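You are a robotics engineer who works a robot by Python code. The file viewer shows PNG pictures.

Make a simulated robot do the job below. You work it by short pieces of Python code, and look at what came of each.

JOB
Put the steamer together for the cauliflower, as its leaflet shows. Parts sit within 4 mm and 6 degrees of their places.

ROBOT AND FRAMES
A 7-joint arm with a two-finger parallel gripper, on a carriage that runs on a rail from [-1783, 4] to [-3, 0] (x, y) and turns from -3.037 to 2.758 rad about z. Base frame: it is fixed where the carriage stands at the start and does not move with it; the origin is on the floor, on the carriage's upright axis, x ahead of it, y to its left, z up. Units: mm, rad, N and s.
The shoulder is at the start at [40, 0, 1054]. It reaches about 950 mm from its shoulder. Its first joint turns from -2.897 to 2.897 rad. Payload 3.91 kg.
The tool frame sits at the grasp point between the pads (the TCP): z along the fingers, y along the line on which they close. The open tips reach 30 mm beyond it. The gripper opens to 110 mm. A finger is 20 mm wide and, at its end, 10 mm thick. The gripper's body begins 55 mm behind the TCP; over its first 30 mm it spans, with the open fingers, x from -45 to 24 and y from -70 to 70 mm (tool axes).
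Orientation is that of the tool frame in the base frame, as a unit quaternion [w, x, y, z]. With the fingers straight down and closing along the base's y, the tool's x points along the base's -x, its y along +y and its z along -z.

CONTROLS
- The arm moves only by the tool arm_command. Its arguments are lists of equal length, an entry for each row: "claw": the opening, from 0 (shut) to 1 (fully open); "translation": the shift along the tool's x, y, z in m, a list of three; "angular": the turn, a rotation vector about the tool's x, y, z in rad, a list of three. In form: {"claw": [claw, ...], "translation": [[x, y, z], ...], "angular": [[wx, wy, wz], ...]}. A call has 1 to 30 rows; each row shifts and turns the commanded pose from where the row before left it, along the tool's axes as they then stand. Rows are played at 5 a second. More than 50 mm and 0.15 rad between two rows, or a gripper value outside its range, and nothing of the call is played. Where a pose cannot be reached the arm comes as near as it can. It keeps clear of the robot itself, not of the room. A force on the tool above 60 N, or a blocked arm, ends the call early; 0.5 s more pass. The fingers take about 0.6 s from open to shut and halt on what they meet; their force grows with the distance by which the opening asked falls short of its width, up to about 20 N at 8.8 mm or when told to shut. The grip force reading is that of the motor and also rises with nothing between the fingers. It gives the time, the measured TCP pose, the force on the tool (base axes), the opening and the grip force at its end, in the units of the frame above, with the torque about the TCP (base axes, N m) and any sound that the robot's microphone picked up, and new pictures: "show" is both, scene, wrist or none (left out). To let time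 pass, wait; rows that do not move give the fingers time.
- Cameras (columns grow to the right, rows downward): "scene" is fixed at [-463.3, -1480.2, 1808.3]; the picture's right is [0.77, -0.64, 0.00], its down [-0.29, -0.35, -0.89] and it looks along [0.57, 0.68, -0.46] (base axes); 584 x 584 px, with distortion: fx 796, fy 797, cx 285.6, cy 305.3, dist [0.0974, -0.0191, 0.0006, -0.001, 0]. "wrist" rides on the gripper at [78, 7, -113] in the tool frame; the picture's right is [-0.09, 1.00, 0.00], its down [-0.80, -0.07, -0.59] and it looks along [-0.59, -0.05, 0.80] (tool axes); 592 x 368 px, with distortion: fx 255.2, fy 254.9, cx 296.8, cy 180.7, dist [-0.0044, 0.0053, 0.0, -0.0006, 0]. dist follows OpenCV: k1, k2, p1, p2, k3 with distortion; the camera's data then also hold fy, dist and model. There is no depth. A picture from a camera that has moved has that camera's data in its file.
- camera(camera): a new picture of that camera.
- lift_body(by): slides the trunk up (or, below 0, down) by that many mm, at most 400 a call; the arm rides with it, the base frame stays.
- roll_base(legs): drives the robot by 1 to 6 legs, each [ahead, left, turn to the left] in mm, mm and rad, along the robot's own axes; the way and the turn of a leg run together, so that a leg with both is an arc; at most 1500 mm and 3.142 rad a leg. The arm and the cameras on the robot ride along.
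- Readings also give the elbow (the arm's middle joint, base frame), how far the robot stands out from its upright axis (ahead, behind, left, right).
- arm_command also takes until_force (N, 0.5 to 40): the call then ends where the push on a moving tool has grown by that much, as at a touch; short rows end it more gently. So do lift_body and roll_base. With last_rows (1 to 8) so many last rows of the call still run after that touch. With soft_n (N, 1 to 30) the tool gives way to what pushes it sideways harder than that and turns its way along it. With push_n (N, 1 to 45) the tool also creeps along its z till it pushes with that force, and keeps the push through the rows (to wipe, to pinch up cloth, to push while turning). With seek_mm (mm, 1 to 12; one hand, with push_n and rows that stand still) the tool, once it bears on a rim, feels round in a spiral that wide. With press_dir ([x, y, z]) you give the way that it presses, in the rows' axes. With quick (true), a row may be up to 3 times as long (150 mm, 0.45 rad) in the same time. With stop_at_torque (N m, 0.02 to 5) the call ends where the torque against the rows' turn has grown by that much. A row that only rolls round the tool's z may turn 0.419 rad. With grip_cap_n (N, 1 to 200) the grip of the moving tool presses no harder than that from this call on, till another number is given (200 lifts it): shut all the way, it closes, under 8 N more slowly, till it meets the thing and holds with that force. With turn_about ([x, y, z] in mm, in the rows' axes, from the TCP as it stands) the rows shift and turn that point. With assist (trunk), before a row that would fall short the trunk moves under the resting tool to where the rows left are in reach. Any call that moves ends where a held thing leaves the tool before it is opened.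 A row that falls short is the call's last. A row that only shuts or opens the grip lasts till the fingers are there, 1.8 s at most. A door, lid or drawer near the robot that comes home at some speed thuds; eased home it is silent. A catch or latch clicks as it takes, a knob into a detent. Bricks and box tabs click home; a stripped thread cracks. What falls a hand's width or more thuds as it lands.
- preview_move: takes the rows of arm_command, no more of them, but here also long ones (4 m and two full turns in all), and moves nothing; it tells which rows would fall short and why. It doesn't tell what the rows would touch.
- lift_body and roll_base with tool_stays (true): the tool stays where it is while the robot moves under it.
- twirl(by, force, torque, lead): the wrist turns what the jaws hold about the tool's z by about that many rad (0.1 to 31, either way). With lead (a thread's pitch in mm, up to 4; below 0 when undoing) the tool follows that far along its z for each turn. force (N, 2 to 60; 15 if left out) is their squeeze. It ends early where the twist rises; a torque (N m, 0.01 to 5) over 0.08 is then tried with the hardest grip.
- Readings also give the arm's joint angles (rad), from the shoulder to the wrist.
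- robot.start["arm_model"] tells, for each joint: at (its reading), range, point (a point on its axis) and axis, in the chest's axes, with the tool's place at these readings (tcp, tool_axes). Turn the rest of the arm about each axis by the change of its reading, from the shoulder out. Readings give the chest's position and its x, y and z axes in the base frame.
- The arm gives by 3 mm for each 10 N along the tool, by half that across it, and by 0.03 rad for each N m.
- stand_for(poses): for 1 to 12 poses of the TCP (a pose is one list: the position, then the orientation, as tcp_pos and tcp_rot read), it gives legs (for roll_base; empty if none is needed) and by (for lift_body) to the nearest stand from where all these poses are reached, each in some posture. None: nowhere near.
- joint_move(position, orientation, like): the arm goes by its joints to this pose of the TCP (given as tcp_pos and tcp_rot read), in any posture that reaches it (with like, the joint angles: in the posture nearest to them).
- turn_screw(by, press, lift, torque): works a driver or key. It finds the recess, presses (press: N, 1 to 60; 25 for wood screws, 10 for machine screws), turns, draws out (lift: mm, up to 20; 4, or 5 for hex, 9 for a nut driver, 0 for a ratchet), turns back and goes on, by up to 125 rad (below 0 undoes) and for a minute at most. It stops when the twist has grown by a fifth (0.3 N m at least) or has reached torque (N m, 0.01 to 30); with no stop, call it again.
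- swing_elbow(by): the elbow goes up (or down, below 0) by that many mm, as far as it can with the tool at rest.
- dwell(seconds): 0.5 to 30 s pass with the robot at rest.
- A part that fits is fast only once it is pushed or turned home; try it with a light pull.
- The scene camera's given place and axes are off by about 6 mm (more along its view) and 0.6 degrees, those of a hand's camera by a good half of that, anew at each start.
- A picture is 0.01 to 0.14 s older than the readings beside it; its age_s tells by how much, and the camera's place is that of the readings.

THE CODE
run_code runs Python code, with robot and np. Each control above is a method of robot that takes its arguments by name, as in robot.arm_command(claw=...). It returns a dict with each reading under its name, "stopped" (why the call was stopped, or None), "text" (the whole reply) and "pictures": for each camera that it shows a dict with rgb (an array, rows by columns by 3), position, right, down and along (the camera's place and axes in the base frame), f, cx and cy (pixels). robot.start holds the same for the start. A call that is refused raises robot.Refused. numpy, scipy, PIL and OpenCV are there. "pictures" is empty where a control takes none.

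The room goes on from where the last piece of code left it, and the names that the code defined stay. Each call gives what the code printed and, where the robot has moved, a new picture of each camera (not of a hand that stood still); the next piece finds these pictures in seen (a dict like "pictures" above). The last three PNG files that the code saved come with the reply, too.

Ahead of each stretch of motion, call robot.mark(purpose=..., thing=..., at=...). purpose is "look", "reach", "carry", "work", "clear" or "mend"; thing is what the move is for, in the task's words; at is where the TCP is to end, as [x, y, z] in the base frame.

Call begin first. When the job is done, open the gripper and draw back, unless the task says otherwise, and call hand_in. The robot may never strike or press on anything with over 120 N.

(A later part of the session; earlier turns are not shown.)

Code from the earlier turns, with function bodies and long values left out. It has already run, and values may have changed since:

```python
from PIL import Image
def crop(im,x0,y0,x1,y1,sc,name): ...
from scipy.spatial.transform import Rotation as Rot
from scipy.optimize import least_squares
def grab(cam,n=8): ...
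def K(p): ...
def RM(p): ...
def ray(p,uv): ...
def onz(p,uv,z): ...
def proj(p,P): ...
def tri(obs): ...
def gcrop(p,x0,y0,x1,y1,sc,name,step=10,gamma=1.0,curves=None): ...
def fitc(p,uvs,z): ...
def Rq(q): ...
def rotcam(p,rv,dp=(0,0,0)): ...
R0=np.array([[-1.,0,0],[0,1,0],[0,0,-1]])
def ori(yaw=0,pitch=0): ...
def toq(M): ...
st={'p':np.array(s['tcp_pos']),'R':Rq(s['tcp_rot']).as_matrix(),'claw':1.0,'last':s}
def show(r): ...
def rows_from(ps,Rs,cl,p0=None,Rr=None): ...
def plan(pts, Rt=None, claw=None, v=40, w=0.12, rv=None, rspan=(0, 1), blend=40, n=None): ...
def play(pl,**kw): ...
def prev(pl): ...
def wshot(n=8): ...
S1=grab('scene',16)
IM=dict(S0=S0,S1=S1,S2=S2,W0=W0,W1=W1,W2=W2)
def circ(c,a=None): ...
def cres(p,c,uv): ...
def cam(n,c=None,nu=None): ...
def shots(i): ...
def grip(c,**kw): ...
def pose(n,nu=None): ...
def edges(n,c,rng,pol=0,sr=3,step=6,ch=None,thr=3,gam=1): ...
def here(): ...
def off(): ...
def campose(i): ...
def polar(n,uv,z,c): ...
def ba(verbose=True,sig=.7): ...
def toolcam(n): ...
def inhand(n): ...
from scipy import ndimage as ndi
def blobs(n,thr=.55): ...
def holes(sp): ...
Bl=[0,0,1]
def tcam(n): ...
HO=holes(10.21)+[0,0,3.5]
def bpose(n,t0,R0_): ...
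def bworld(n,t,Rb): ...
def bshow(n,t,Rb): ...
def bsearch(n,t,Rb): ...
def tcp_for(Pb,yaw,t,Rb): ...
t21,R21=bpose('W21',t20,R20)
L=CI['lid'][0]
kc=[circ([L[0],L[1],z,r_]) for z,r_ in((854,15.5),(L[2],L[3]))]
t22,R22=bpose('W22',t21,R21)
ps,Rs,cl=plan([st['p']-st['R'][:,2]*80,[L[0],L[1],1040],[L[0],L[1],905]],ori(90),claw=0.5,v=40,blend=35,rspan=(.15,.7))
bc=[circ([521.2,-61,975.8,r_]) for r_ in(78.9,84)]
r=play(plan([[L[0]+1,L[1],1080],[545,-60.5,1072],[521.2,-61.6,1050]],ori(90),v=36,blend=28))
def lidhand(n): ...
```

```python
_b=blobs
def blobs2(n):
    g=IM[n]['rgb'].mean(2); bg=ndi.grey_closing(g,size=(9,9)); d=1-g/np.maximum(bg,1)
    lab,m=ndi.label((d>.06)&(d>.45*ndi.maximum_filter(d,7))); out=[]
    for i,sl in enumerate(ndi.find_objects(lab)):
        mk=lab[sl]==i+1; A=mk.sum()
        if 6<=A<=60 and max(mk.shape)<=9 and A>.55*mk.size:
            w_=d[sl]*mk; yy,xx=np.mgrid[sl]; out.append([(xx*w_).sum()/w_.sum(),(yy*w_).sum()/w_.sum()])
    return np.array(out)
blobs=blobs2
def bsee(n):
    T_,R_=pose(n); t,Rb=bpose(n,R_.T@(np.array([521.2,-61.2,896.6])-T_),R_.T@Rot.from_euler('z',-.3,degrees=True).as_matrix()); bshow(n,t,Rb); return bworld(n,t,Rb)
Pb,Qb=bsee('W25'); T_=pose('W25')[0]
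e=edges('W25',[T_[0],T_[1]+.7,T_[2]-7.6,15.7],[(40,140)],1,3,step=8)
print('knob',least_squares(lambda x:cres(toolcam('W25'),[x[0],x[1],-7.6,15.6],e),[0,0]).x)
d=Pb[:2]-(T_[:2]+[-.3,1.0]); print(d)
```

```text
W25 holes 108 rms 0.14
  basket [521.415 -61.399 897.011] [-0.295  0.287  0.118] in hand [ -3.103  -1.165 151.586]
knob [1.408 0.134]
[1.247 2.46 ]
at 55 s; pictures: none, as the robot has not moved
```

```python
p=st['p']+[1.1,2.2,0]
r=play(plan([p+[0,0,-4],p+[0,0,-27]],None,v=3,blend=2),until_force=9)
W26,S26=shots(26); print(pose('W26')[0]); print(lidhand('W26')[:2]); bsee('W26')
gcrop(cam('W26'),130,0,460,225,4.8,'a.png',gamma=1)
gcrop(cam('S26'),160,215,280,365,8,'b.png',gamma=.8)
```

```text
t 57.5 pos [522.4, -62.8, 1035.2] ypr [89.838 -0.243 -0.243] F [0.5, -0.6, 1.1] M [-0.05, -0.05, 0.01] gap 30.5 gf 20.0 stop stopped in row 9: the force on the tool changed by as much as was asked; the commanded pose now lies on the row's line, as far along as the tool got
  q [0.44, 0.356, 0.38, 1.796, -0.148, 1.012, -1.571] {"joints allow a turn about the tool's z of": [4.887, -2.269], 'stopped in row 9': "the force on the tool changed by as much as was asked; the commanded pose now lies on the row's line, as far along as the tool got"}
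[ 522.618  -60.833 1035.956]
(array([ 2.677, -0.067]), np.float64(84.60952662155343))
W26 holes 107 rms 0.13
  basket [521.265 -60.487 897.902] [-0.191  0.33   0.157] in hand [  0.309   2.013 138.046]
at 57 s; pictures: scene, wrist, a.png, b.png
```

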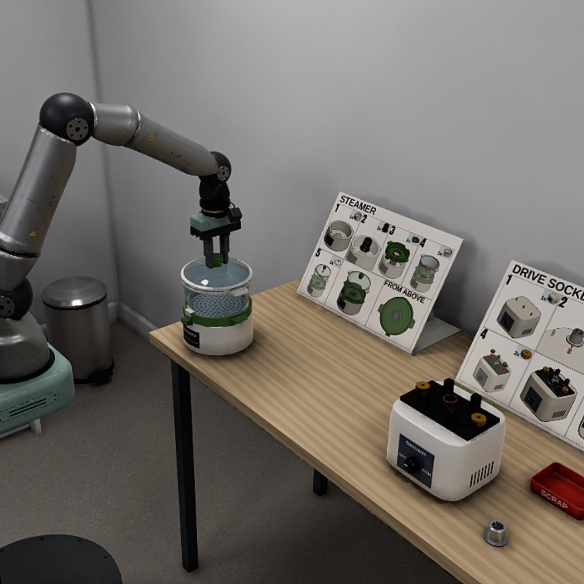

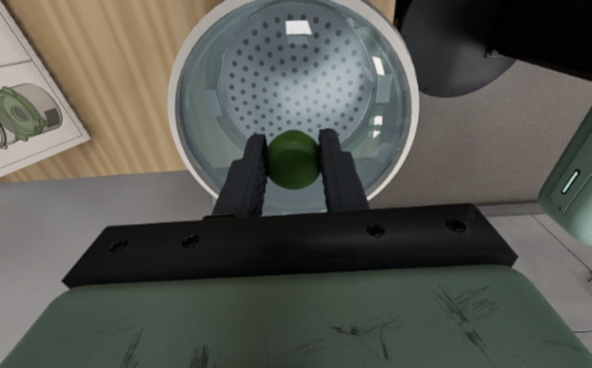

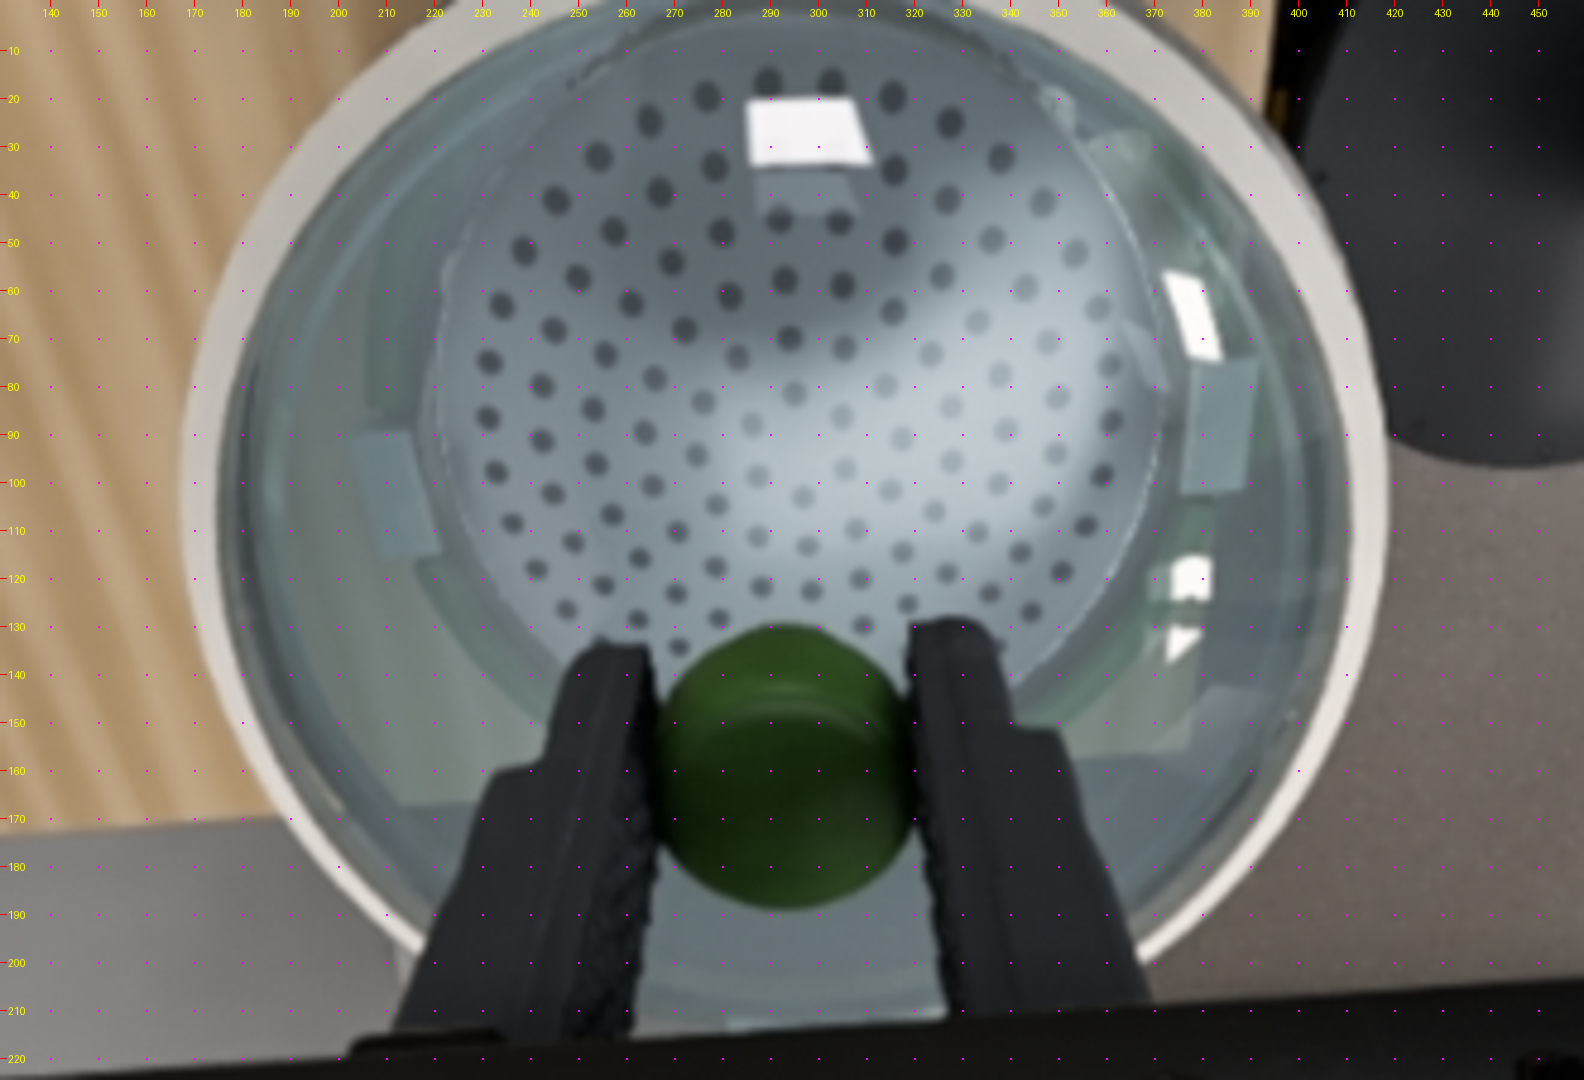

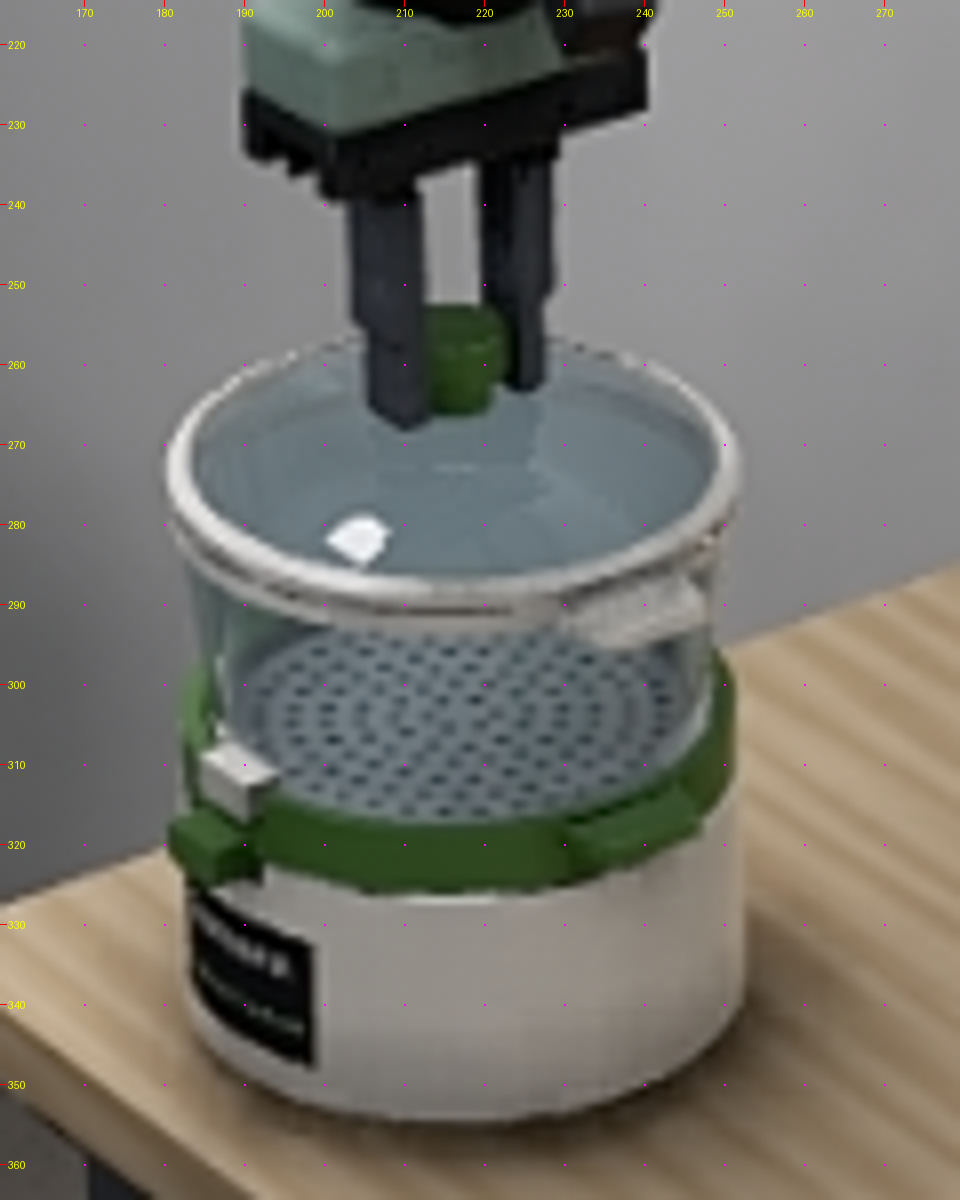

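```python
def tedges(n,c,rng,pol,sr,**k):
    global cam
    _c=cam; tc=toolcam(n); cam=lambda *a,**kw:tc
    try: return edges(n,c,rng,pol,sr,**k)
    finally: cam=_c
def lidedges(n,dx):
    return [tedges(n,[dx,0.2,-50.6,84.3],[(55,130),(230,305)],-1,3,ch=Bl,step=3,thr=4),
            tedges(n,[dx,0.2,-48.5,78.5],[(55,145),(215,305)],1,3,step=3,thr=4),
            tedges(n,[1.3,0.1,-7.6,15.6],[(-50,50)],1,3,step=8)]
E24,E25,E26=lidedges('W24',1.2),lidedges('W25',1.2),lidedges('W26',2.7)
tc=toolcam('W24')
# model from the level lid: common axis, heights fixed for the outer rim only
def f(x): return np.r_[cres(tc,[x[0],x[1],-50.6,x[2]],E24[0]),cres(tc,[x[0],x[1],x[3],x[4]],E24[1]),cres(tc,[x[0],x[1],x[5],15.6],E24[2])]
q=least_squares(f,[1.2,.2,84.3,-48.5,78.5,-7.6],loss='soft_l1',f_scale=.2); m=q.x; print(m,np.abs(q.fun).max())
LM=[[0,0,0,m[2]],[0,0,m[3]+50.6,m[4]],[0,0,m[5]+50.6,15.6]]
def lidpose(E):
    def g(x):
        Q=Rot.from_euler('xy',x[3:],degrees=True).as_matrix(); c=dict(tc); c['position']=Q.T@(tc['position']-x[:3]); c['right'],c['down'],c['along']=RM(tc)@Q
        return np.concatenate([cres(c,l,e) for l,e in zip(LM,E)])
    q=least_squares(g,[1.2,.2,-50.6,0,0],loss='soft_l1',f_scale=.2); print('lid',q.x,np.median(np.abs(q.fun))); return q.x
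lidpose(E24);lidpose(E25);x26=lidpose(E26)
# basket with its axis held upright
def bupright(n):
    c=cam(n); b=blobs(n); x=np.array([521.2,-61.2,897,-.3])
    PR=lambda x,X:proj(c,X@Rot.from_euler('z',x[3],degrees=True).as_matrix().T+x[:3])
    for gate in(4,2,1):
        D=np.linalg.norm(b[:,None]-PR(x,HO)[None],axis=2); j=D.argmin(1); mk=D.min(1)<gate
        x=least_squares(lambda x:(PR(x,HO[j[mk]])-b[mk]).ravel(),x,loss='soft_l1',f_scale=.3).x
    return x
for n in('W25','W26'): print(n,bupright(n),pose(n)[0],Rot.from_matrix(pose(n)[1]@R0.T).as_euler('ZYX',degrees=True))
def lidworld(n,x):
    T_,R_=pose(n); M=R_@R0.T; Q=M@Rot.from_euler('xy',x[3:],degrees=True).as_matrix(); P=T_+M@x[:3]; return P,Q
P,Q=lidworld('W26',x26); print('rim centre',P,'skirt bottom',P-10*Q[:,2],'normal',Q[:,2])
```

```text
[  1.165   0.244  84.315 -47.733  78.656  -7.317] 0.2925669246378649
lid [  1.159   0.204 -50.595   0.077   0.005] 0.06710217855070645
lid [  1.149   0.211 -50.609   0.091   0.043] 0.10811148261838824
lid [  2.36   -0.037 -50.517  -0.403  -2.257] 0.10476153692342689
W25 [521.417 -61.409 897.017  -0.342] [ 520.469  -64.859 1048.591] [89.899 -0.136  0.085]
W26 [521.268 -60.501 897.917  -0.244] [ 522.618  -60.833 1035.956] [89.896 -0.271 -0.274]
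rim centre [522.901 -58.235 985.452] skirt bottom [523.02  -57.794 975.463] normal [-0.012 -0.044  0.999]
at 57 s; pictures: none, as the robot has not moved
```

```python
Bc=bupright('W26'); T_,R_=pose('W26')
Sk=P-10*Q[:,2]; rv=np.cross(Q[:,2],[0,0,1]); Rl=Rot.from_rotvec(rv).as_matrix()
Tn=np.array([Bc[0],Bc[1],Sk[2]+4.5])+Rl@(T_-Sk); print(Tn-T_)
robot.mark(purpose='mend',thing='lid of the steamer',at=[float(Tn[0]),float(Tn[1]),1030])
st['p'],st['R']=np.array(T_),np.array(R_)
r=play(plan([Tn],Rl@R_,n=2))
W27,S27=shots(27); x27=lidpose(lidedges('W27',2.7)); P,Q=lidworld('W27',x27)
print(bupright('W27'),'skirt bottom',P-10*Q[:,2],'normal',Q[:,2])
```

```text
[-1.032 -0.038  4.576]
t 58.2 pos [522.5, -61.6, 1039.3] ypr [90.02   2.512  0.892] F [0.2, 0.2, 0.1] M [-0.01, -0.01, 0.0] gap 30.5 gf 19.9 stop None
  q [0.405, 0.356, 0.368, 1.785, -0.197, 1.045, -1.527] {"joints allow a turn about the tool's z of": [5.585, -2.269]}
lid [  2.369  -0.048 -50.539  -0.394  -2.265] 0.0876026371717765
[522.306 -61.604 897.679  -0.251] skirt bottom [521.689 -59.954 978.715] normal [0.009 0.004 1.   ]
at 58 s; pictures: scene, wrist
```

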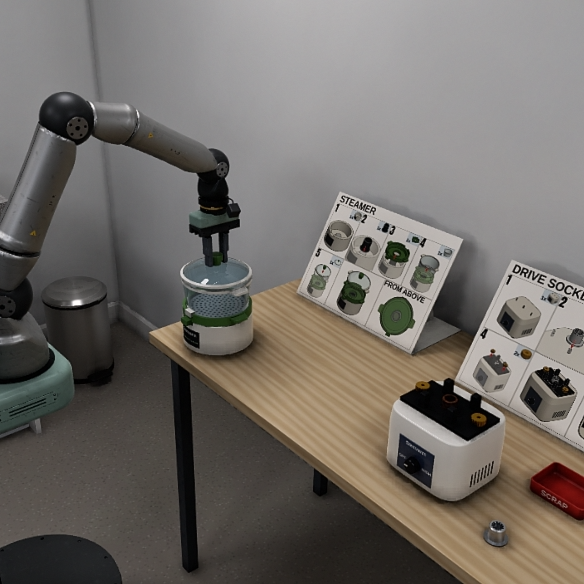

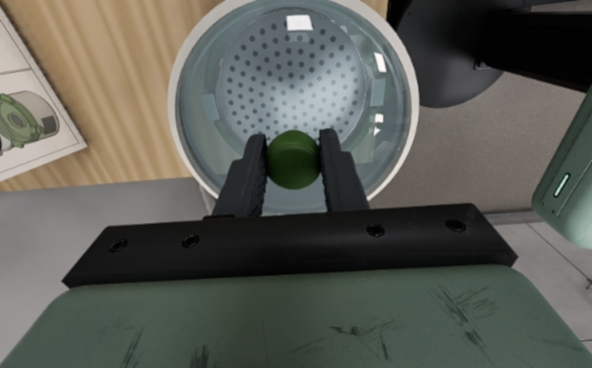

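```python
p=st['p']+[.3,-1.5,0]
zs=[-.3,-1.3,-3,-5,-7,-9,-11,-13]
r=play(([p+[0,0,z] for z in zs],[st['R']]*len(zs),[0.]*len(zs)),until_force=5)
W28,S28=shots(28); x28=lidpose(lidedges('W28',2.7)); P,Q=lidworld('W28',x28)
print(bupright('W28'),'skirt bottom',P-10*Q[:,2],'normal',Q[:,2])
gcrop(cam('W28'),130,0,460,225,4.8,'a.png',gamma=1)
gcrop(cam('S28'),160,215,280,365,8,'b.png',gamma=.8)
```

```text
t 60.2 pos [521.8, -62.8, 1030.7] ypr [90.011  2.593  0.486] F [-0.9, -0.8, 1.9] M [-0.02, 0.13, -0.03] gap 30.5 gf 19.9 stop stopped in row 8: the force on the tool changed by as much as was asked; the commanded pose now lies on the row's line, as far along as the tool got
  q [0.408, 0.361, 0.367, 1.799, -0.201, 1.018, -1.527] {"joints allow a turn about the tool's z of": [5.585, -2.269], 'stopped in row 8': "the force on the tool changed by as much as was asked; the commanded pose now lies on the row's line, as far along as the tool got"}
lid [  2.48   -0.079 -50.506  -0.467  -2.514] 0.08207287440000997
[521.526 -61.553 896.552  -0.317] skirt bottom [521.106 -61.666 970.345] normal [ 0.001 -0.001  1.   ]
at 60 s; pictures: scene, wrist, a.png, b.png
```

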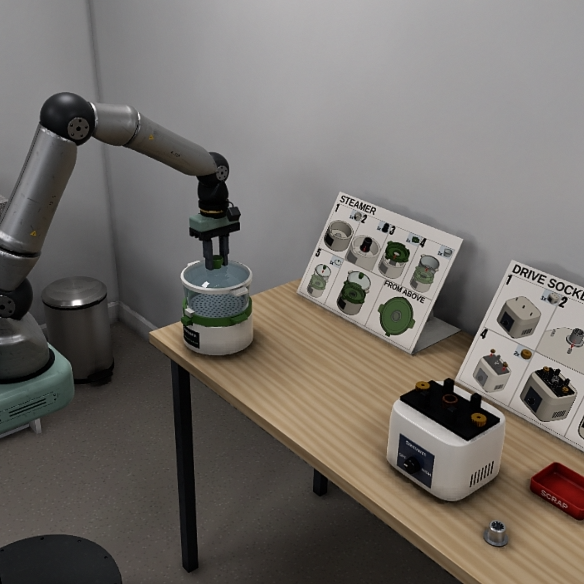

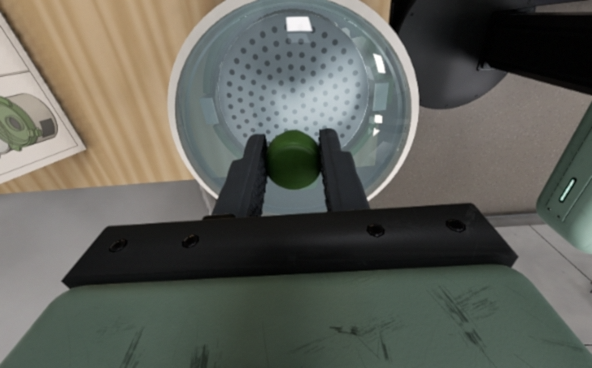

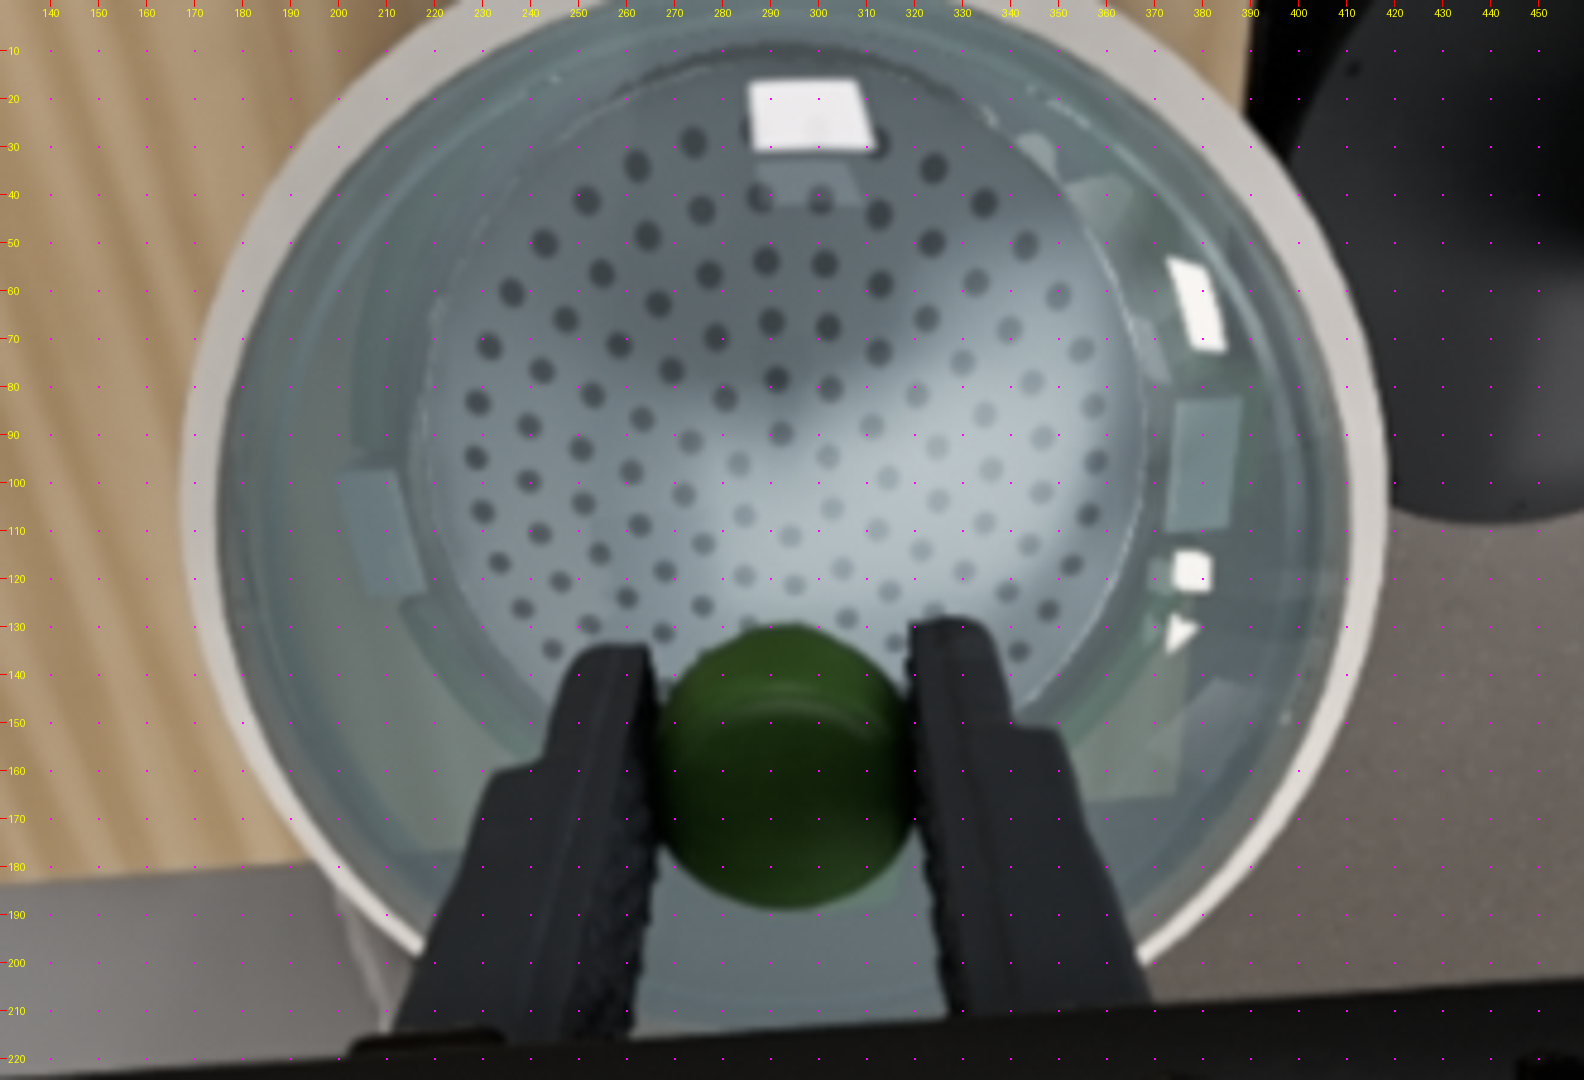

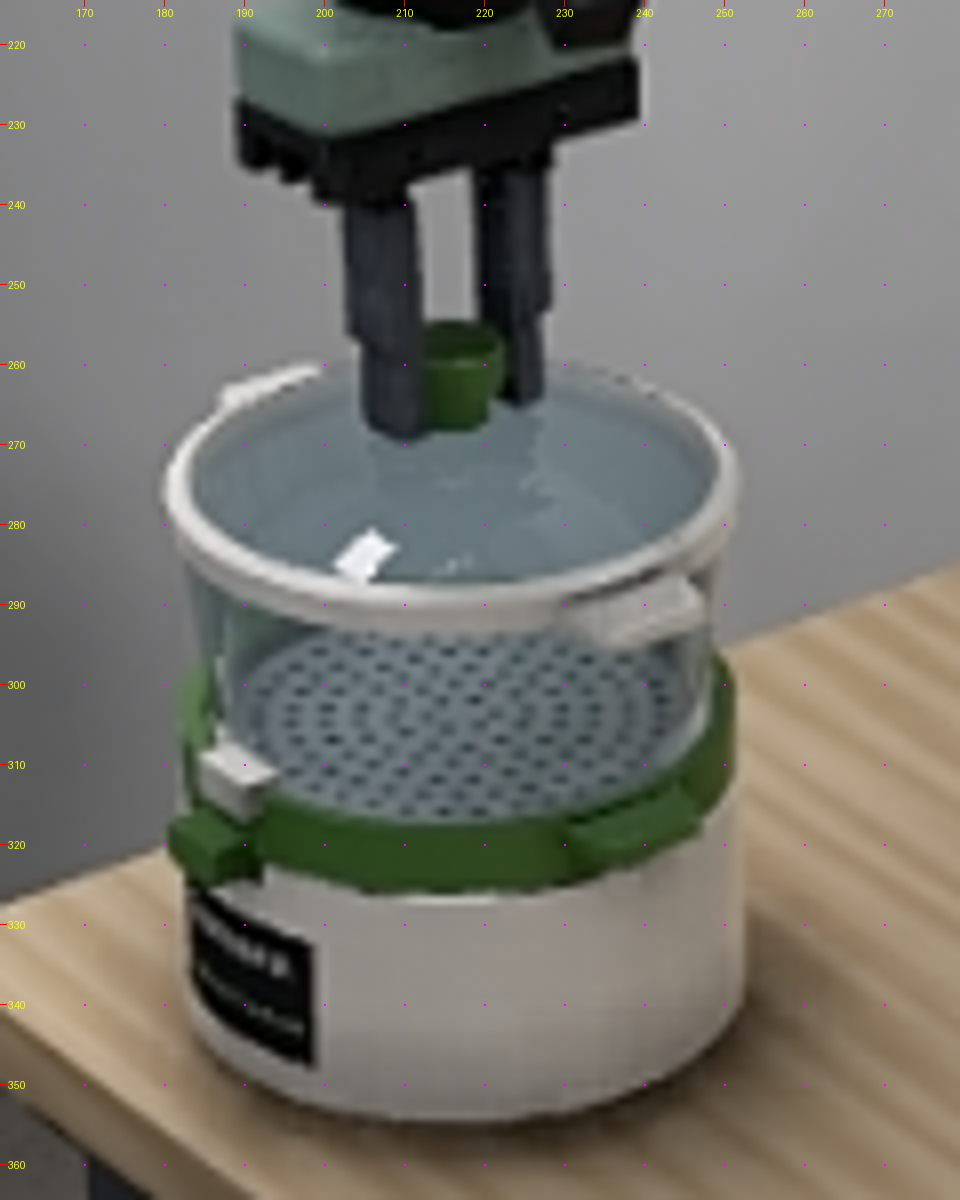

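```python
robot.mark(purpose='work',thing='lid of the steamer',at=[521.8,-62.5,1030.5])
z0=r['tcp_pos'][2]
r=play(plan([st['p']+[0,0,-7]],None,v=2),until_force=13)
W29,S29=shots(29); x29=lidpose(lidedges('W29',2.7)); P,Q=lidworld('W29',x29)
print(bupright('W29'),'skirt bottom',P-10*Q[:,2],'normal',Q[:,2])
if abs(r['tcp_pos'][2]-z0)<2 and Q[2,2]>.9998:
    robot.mark(purpose='clear',thing='lid of the steamer',at=[480,-75,1160])
    r=grip(0.7)
    r=play(plan([st['p']+[0,0,70],[480,-75,1160]],ori(90),claw=1.0,v=35,blend=30))
    W30,S30=shots(30)
    print(bupright('W30'))
    e=edges('W30',[521.2,-61.4,980.3,84.3],[(-70,45),(135,250)],-1,3,ch=Bl,step=4,thr=4); print(fitc(cam('W30'),e,980.3)[:2])
    gcrop(cam('W30'),110,0,400,200,5,'a.png',curves=[circ([520.9,-61.2,980.3,84.3]),circ([520.9,-61.2,1023.5,15.6])])
    gcrop(cam('S30'),160,235,280,365,9,'b.png',gamma=.8)
    d=np.abs(S30['rgb']/S30['rgb'][450:].mean()-S1['rgb']/S1['rgb'][450:].mean()).mean(2)
    Image.fromarray(np.clip(d*400,0,255).astype(np.uint8)).resize((1168,1168)).save('c.png')
```

```text
t 61.8 pos [522.4, -62.7, 1032.0] ypr [90.011  2.593  0.486] F [0.5, -1.2, 0.8] M [-0.01, 0.06, -0.04] gap 30.5 gf 19.8 stop stopped in row 5: the force on the tool changed by as much as was asked; the commanded pose now lies on the row's line, as far along as the tool got
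  q [0.405, 0.361, 0.367, 1.799, -0.201, 1.019, -1.525] {"joints allow a turn about the tool's z of": [5.585, -2.269], 'stopped in row 5': "the force on the tool changed by as much as was asked; the commanded pose now lies on the row's line, as far along as the tool got"}
lid [  2.505  -0.093 -50.51   -0.496  -2.552] 0.08709719058080688
[522.073 -61.186 897.443  -0.491] skirt bottom [522.086 -60.797 971.262] normal [ 0.    -0.001  1.   ]
t 62.6 pos [522.4, -62.6, 1032.1] ypr [90.013  2.674  0.568] F [0.4, 0.3, 0.9] M [-0.03, 0.0, 0.02] gap 77.5 gf 0.2 stop None
  q [0.405, 0.361, 0.367, 1.799, -0.201, 1.019, -1.525] {'mean force': [-0.16, 0.16, -0.16], "joints allow a turn about the tool's z of": [5.585, -2.269]}
t 64.3 pos [480.0, -73.6, 1160.1] ypr [90.    -0.162  0.162] F [0.6, 0.6, 0.4] M [0.01, 0.04, -0.02] gap 110.3 gf 0.1 stop None
  q [0.501, 0.143, 0.372, 1.705, -0.051, 1.302, -1.691] {"joints allow a turn about the tool's z of": [4.712, -1.396]}
[521.753 -60.152 896.167  -0.428]
(array([521.844, -59.802]), np.float64(84.3974216748054))
at 64 s; pictures: scene, wrist, a.png, b.png, c.png
```

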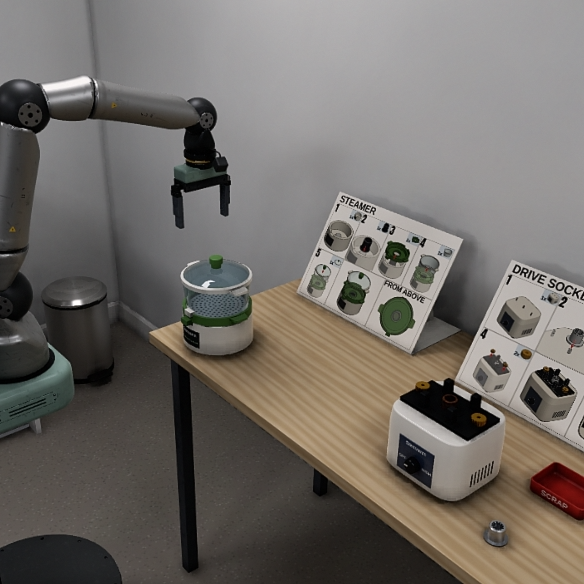

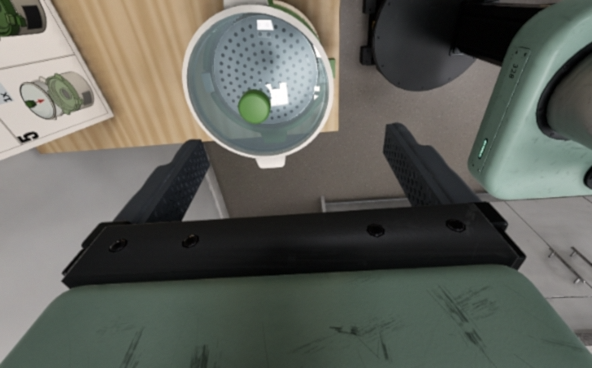

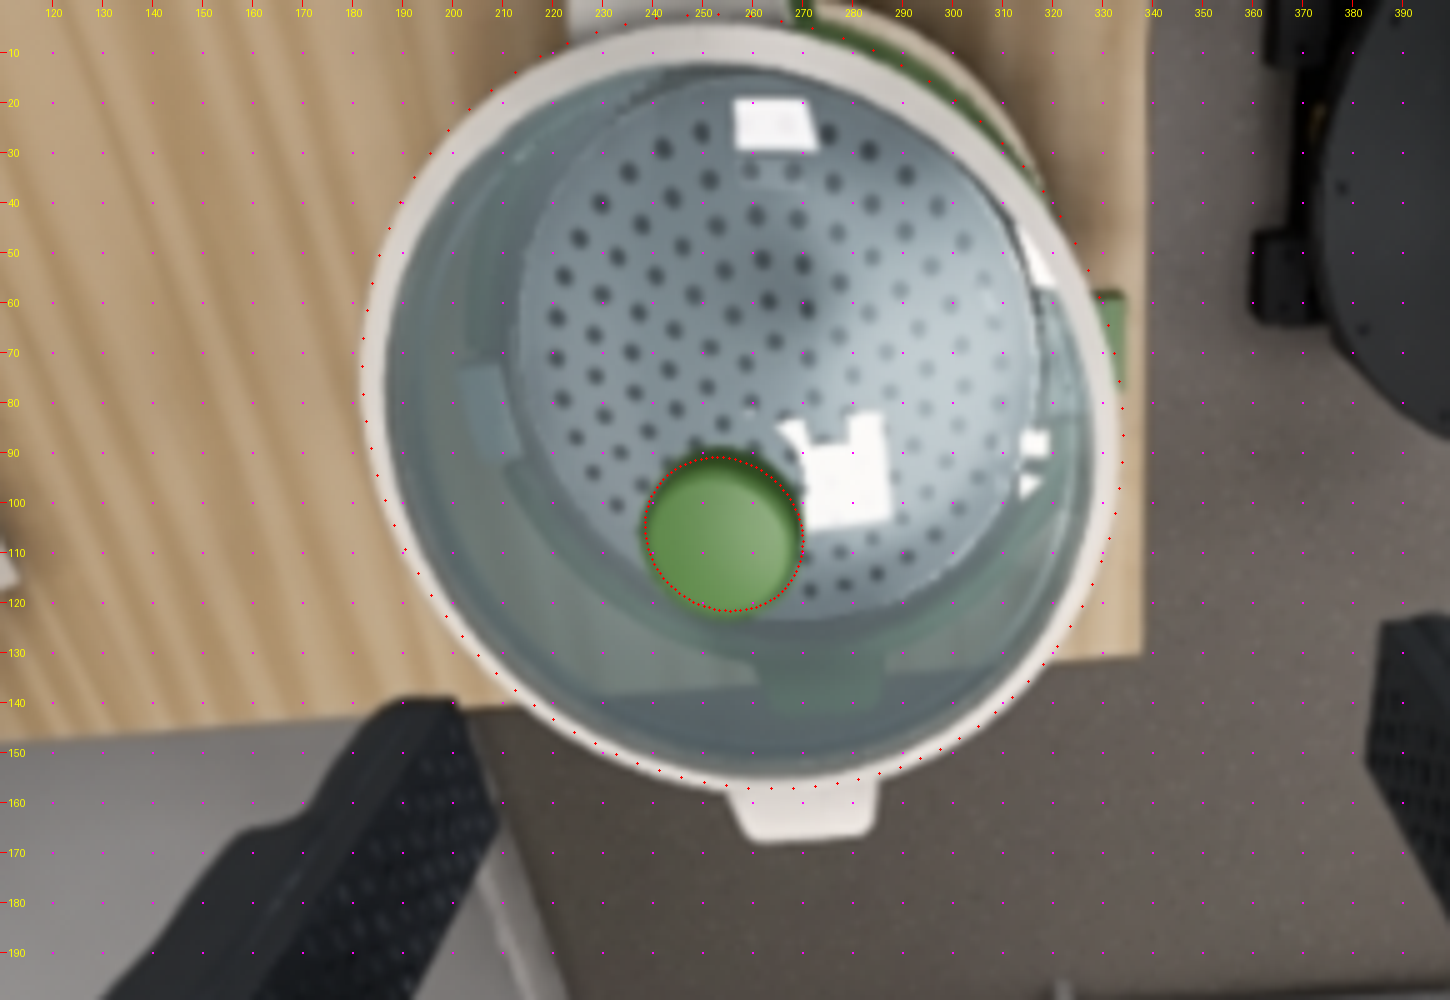

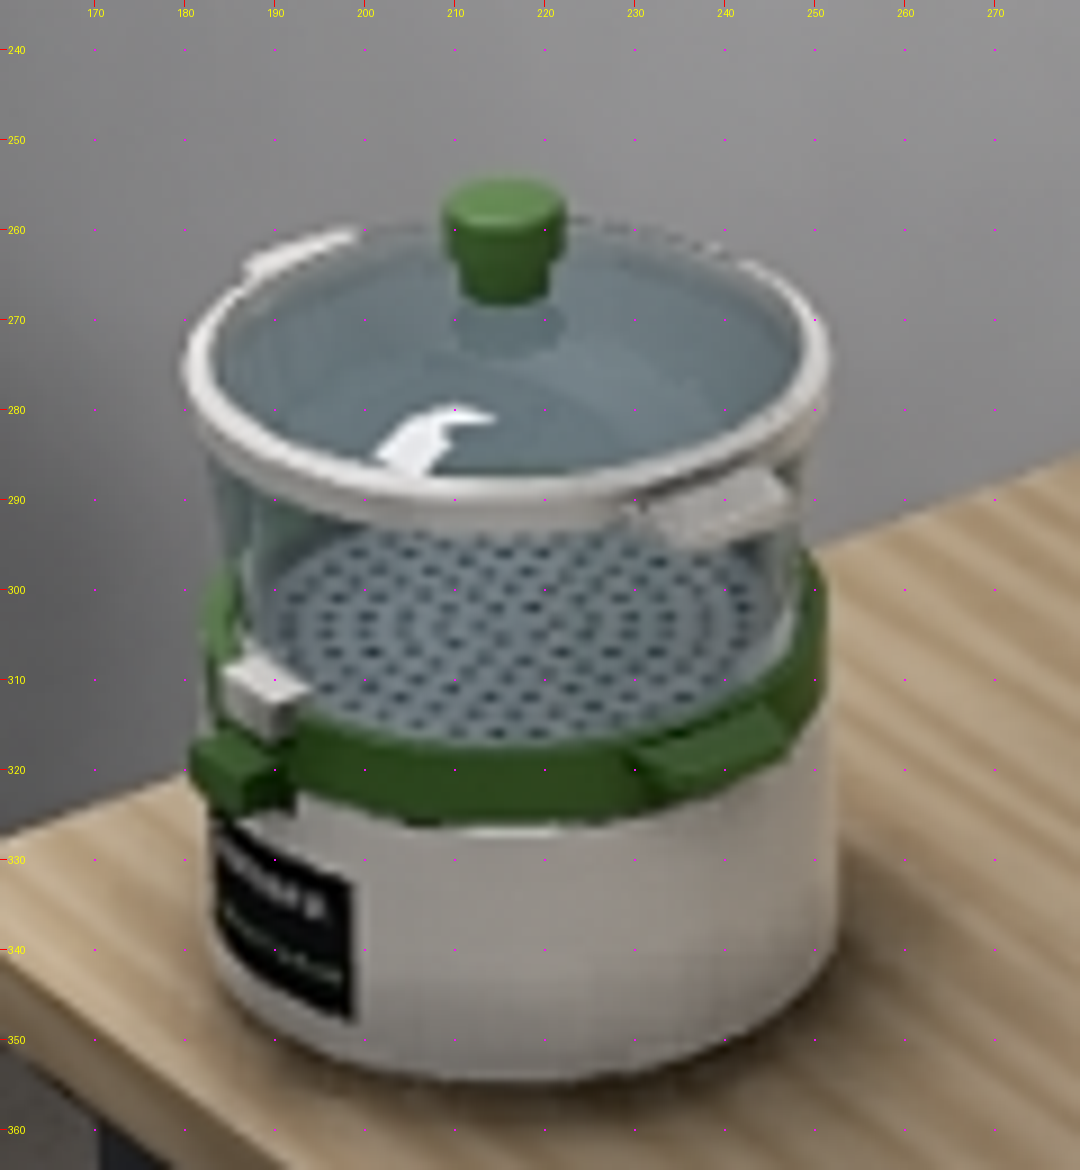

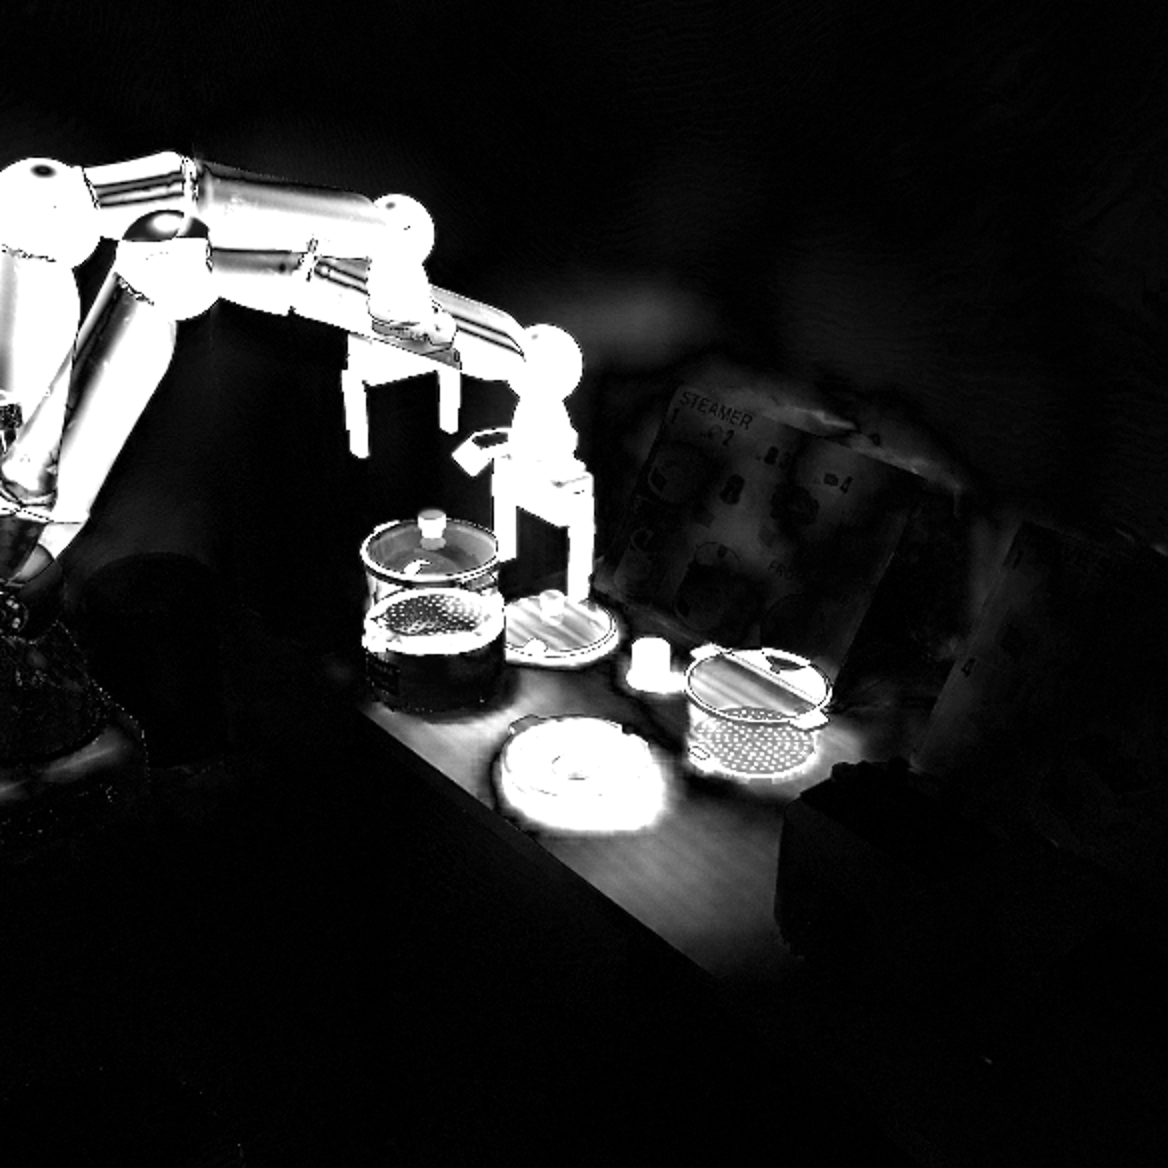

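Request:
hand_in()

```text
Handed in.
```

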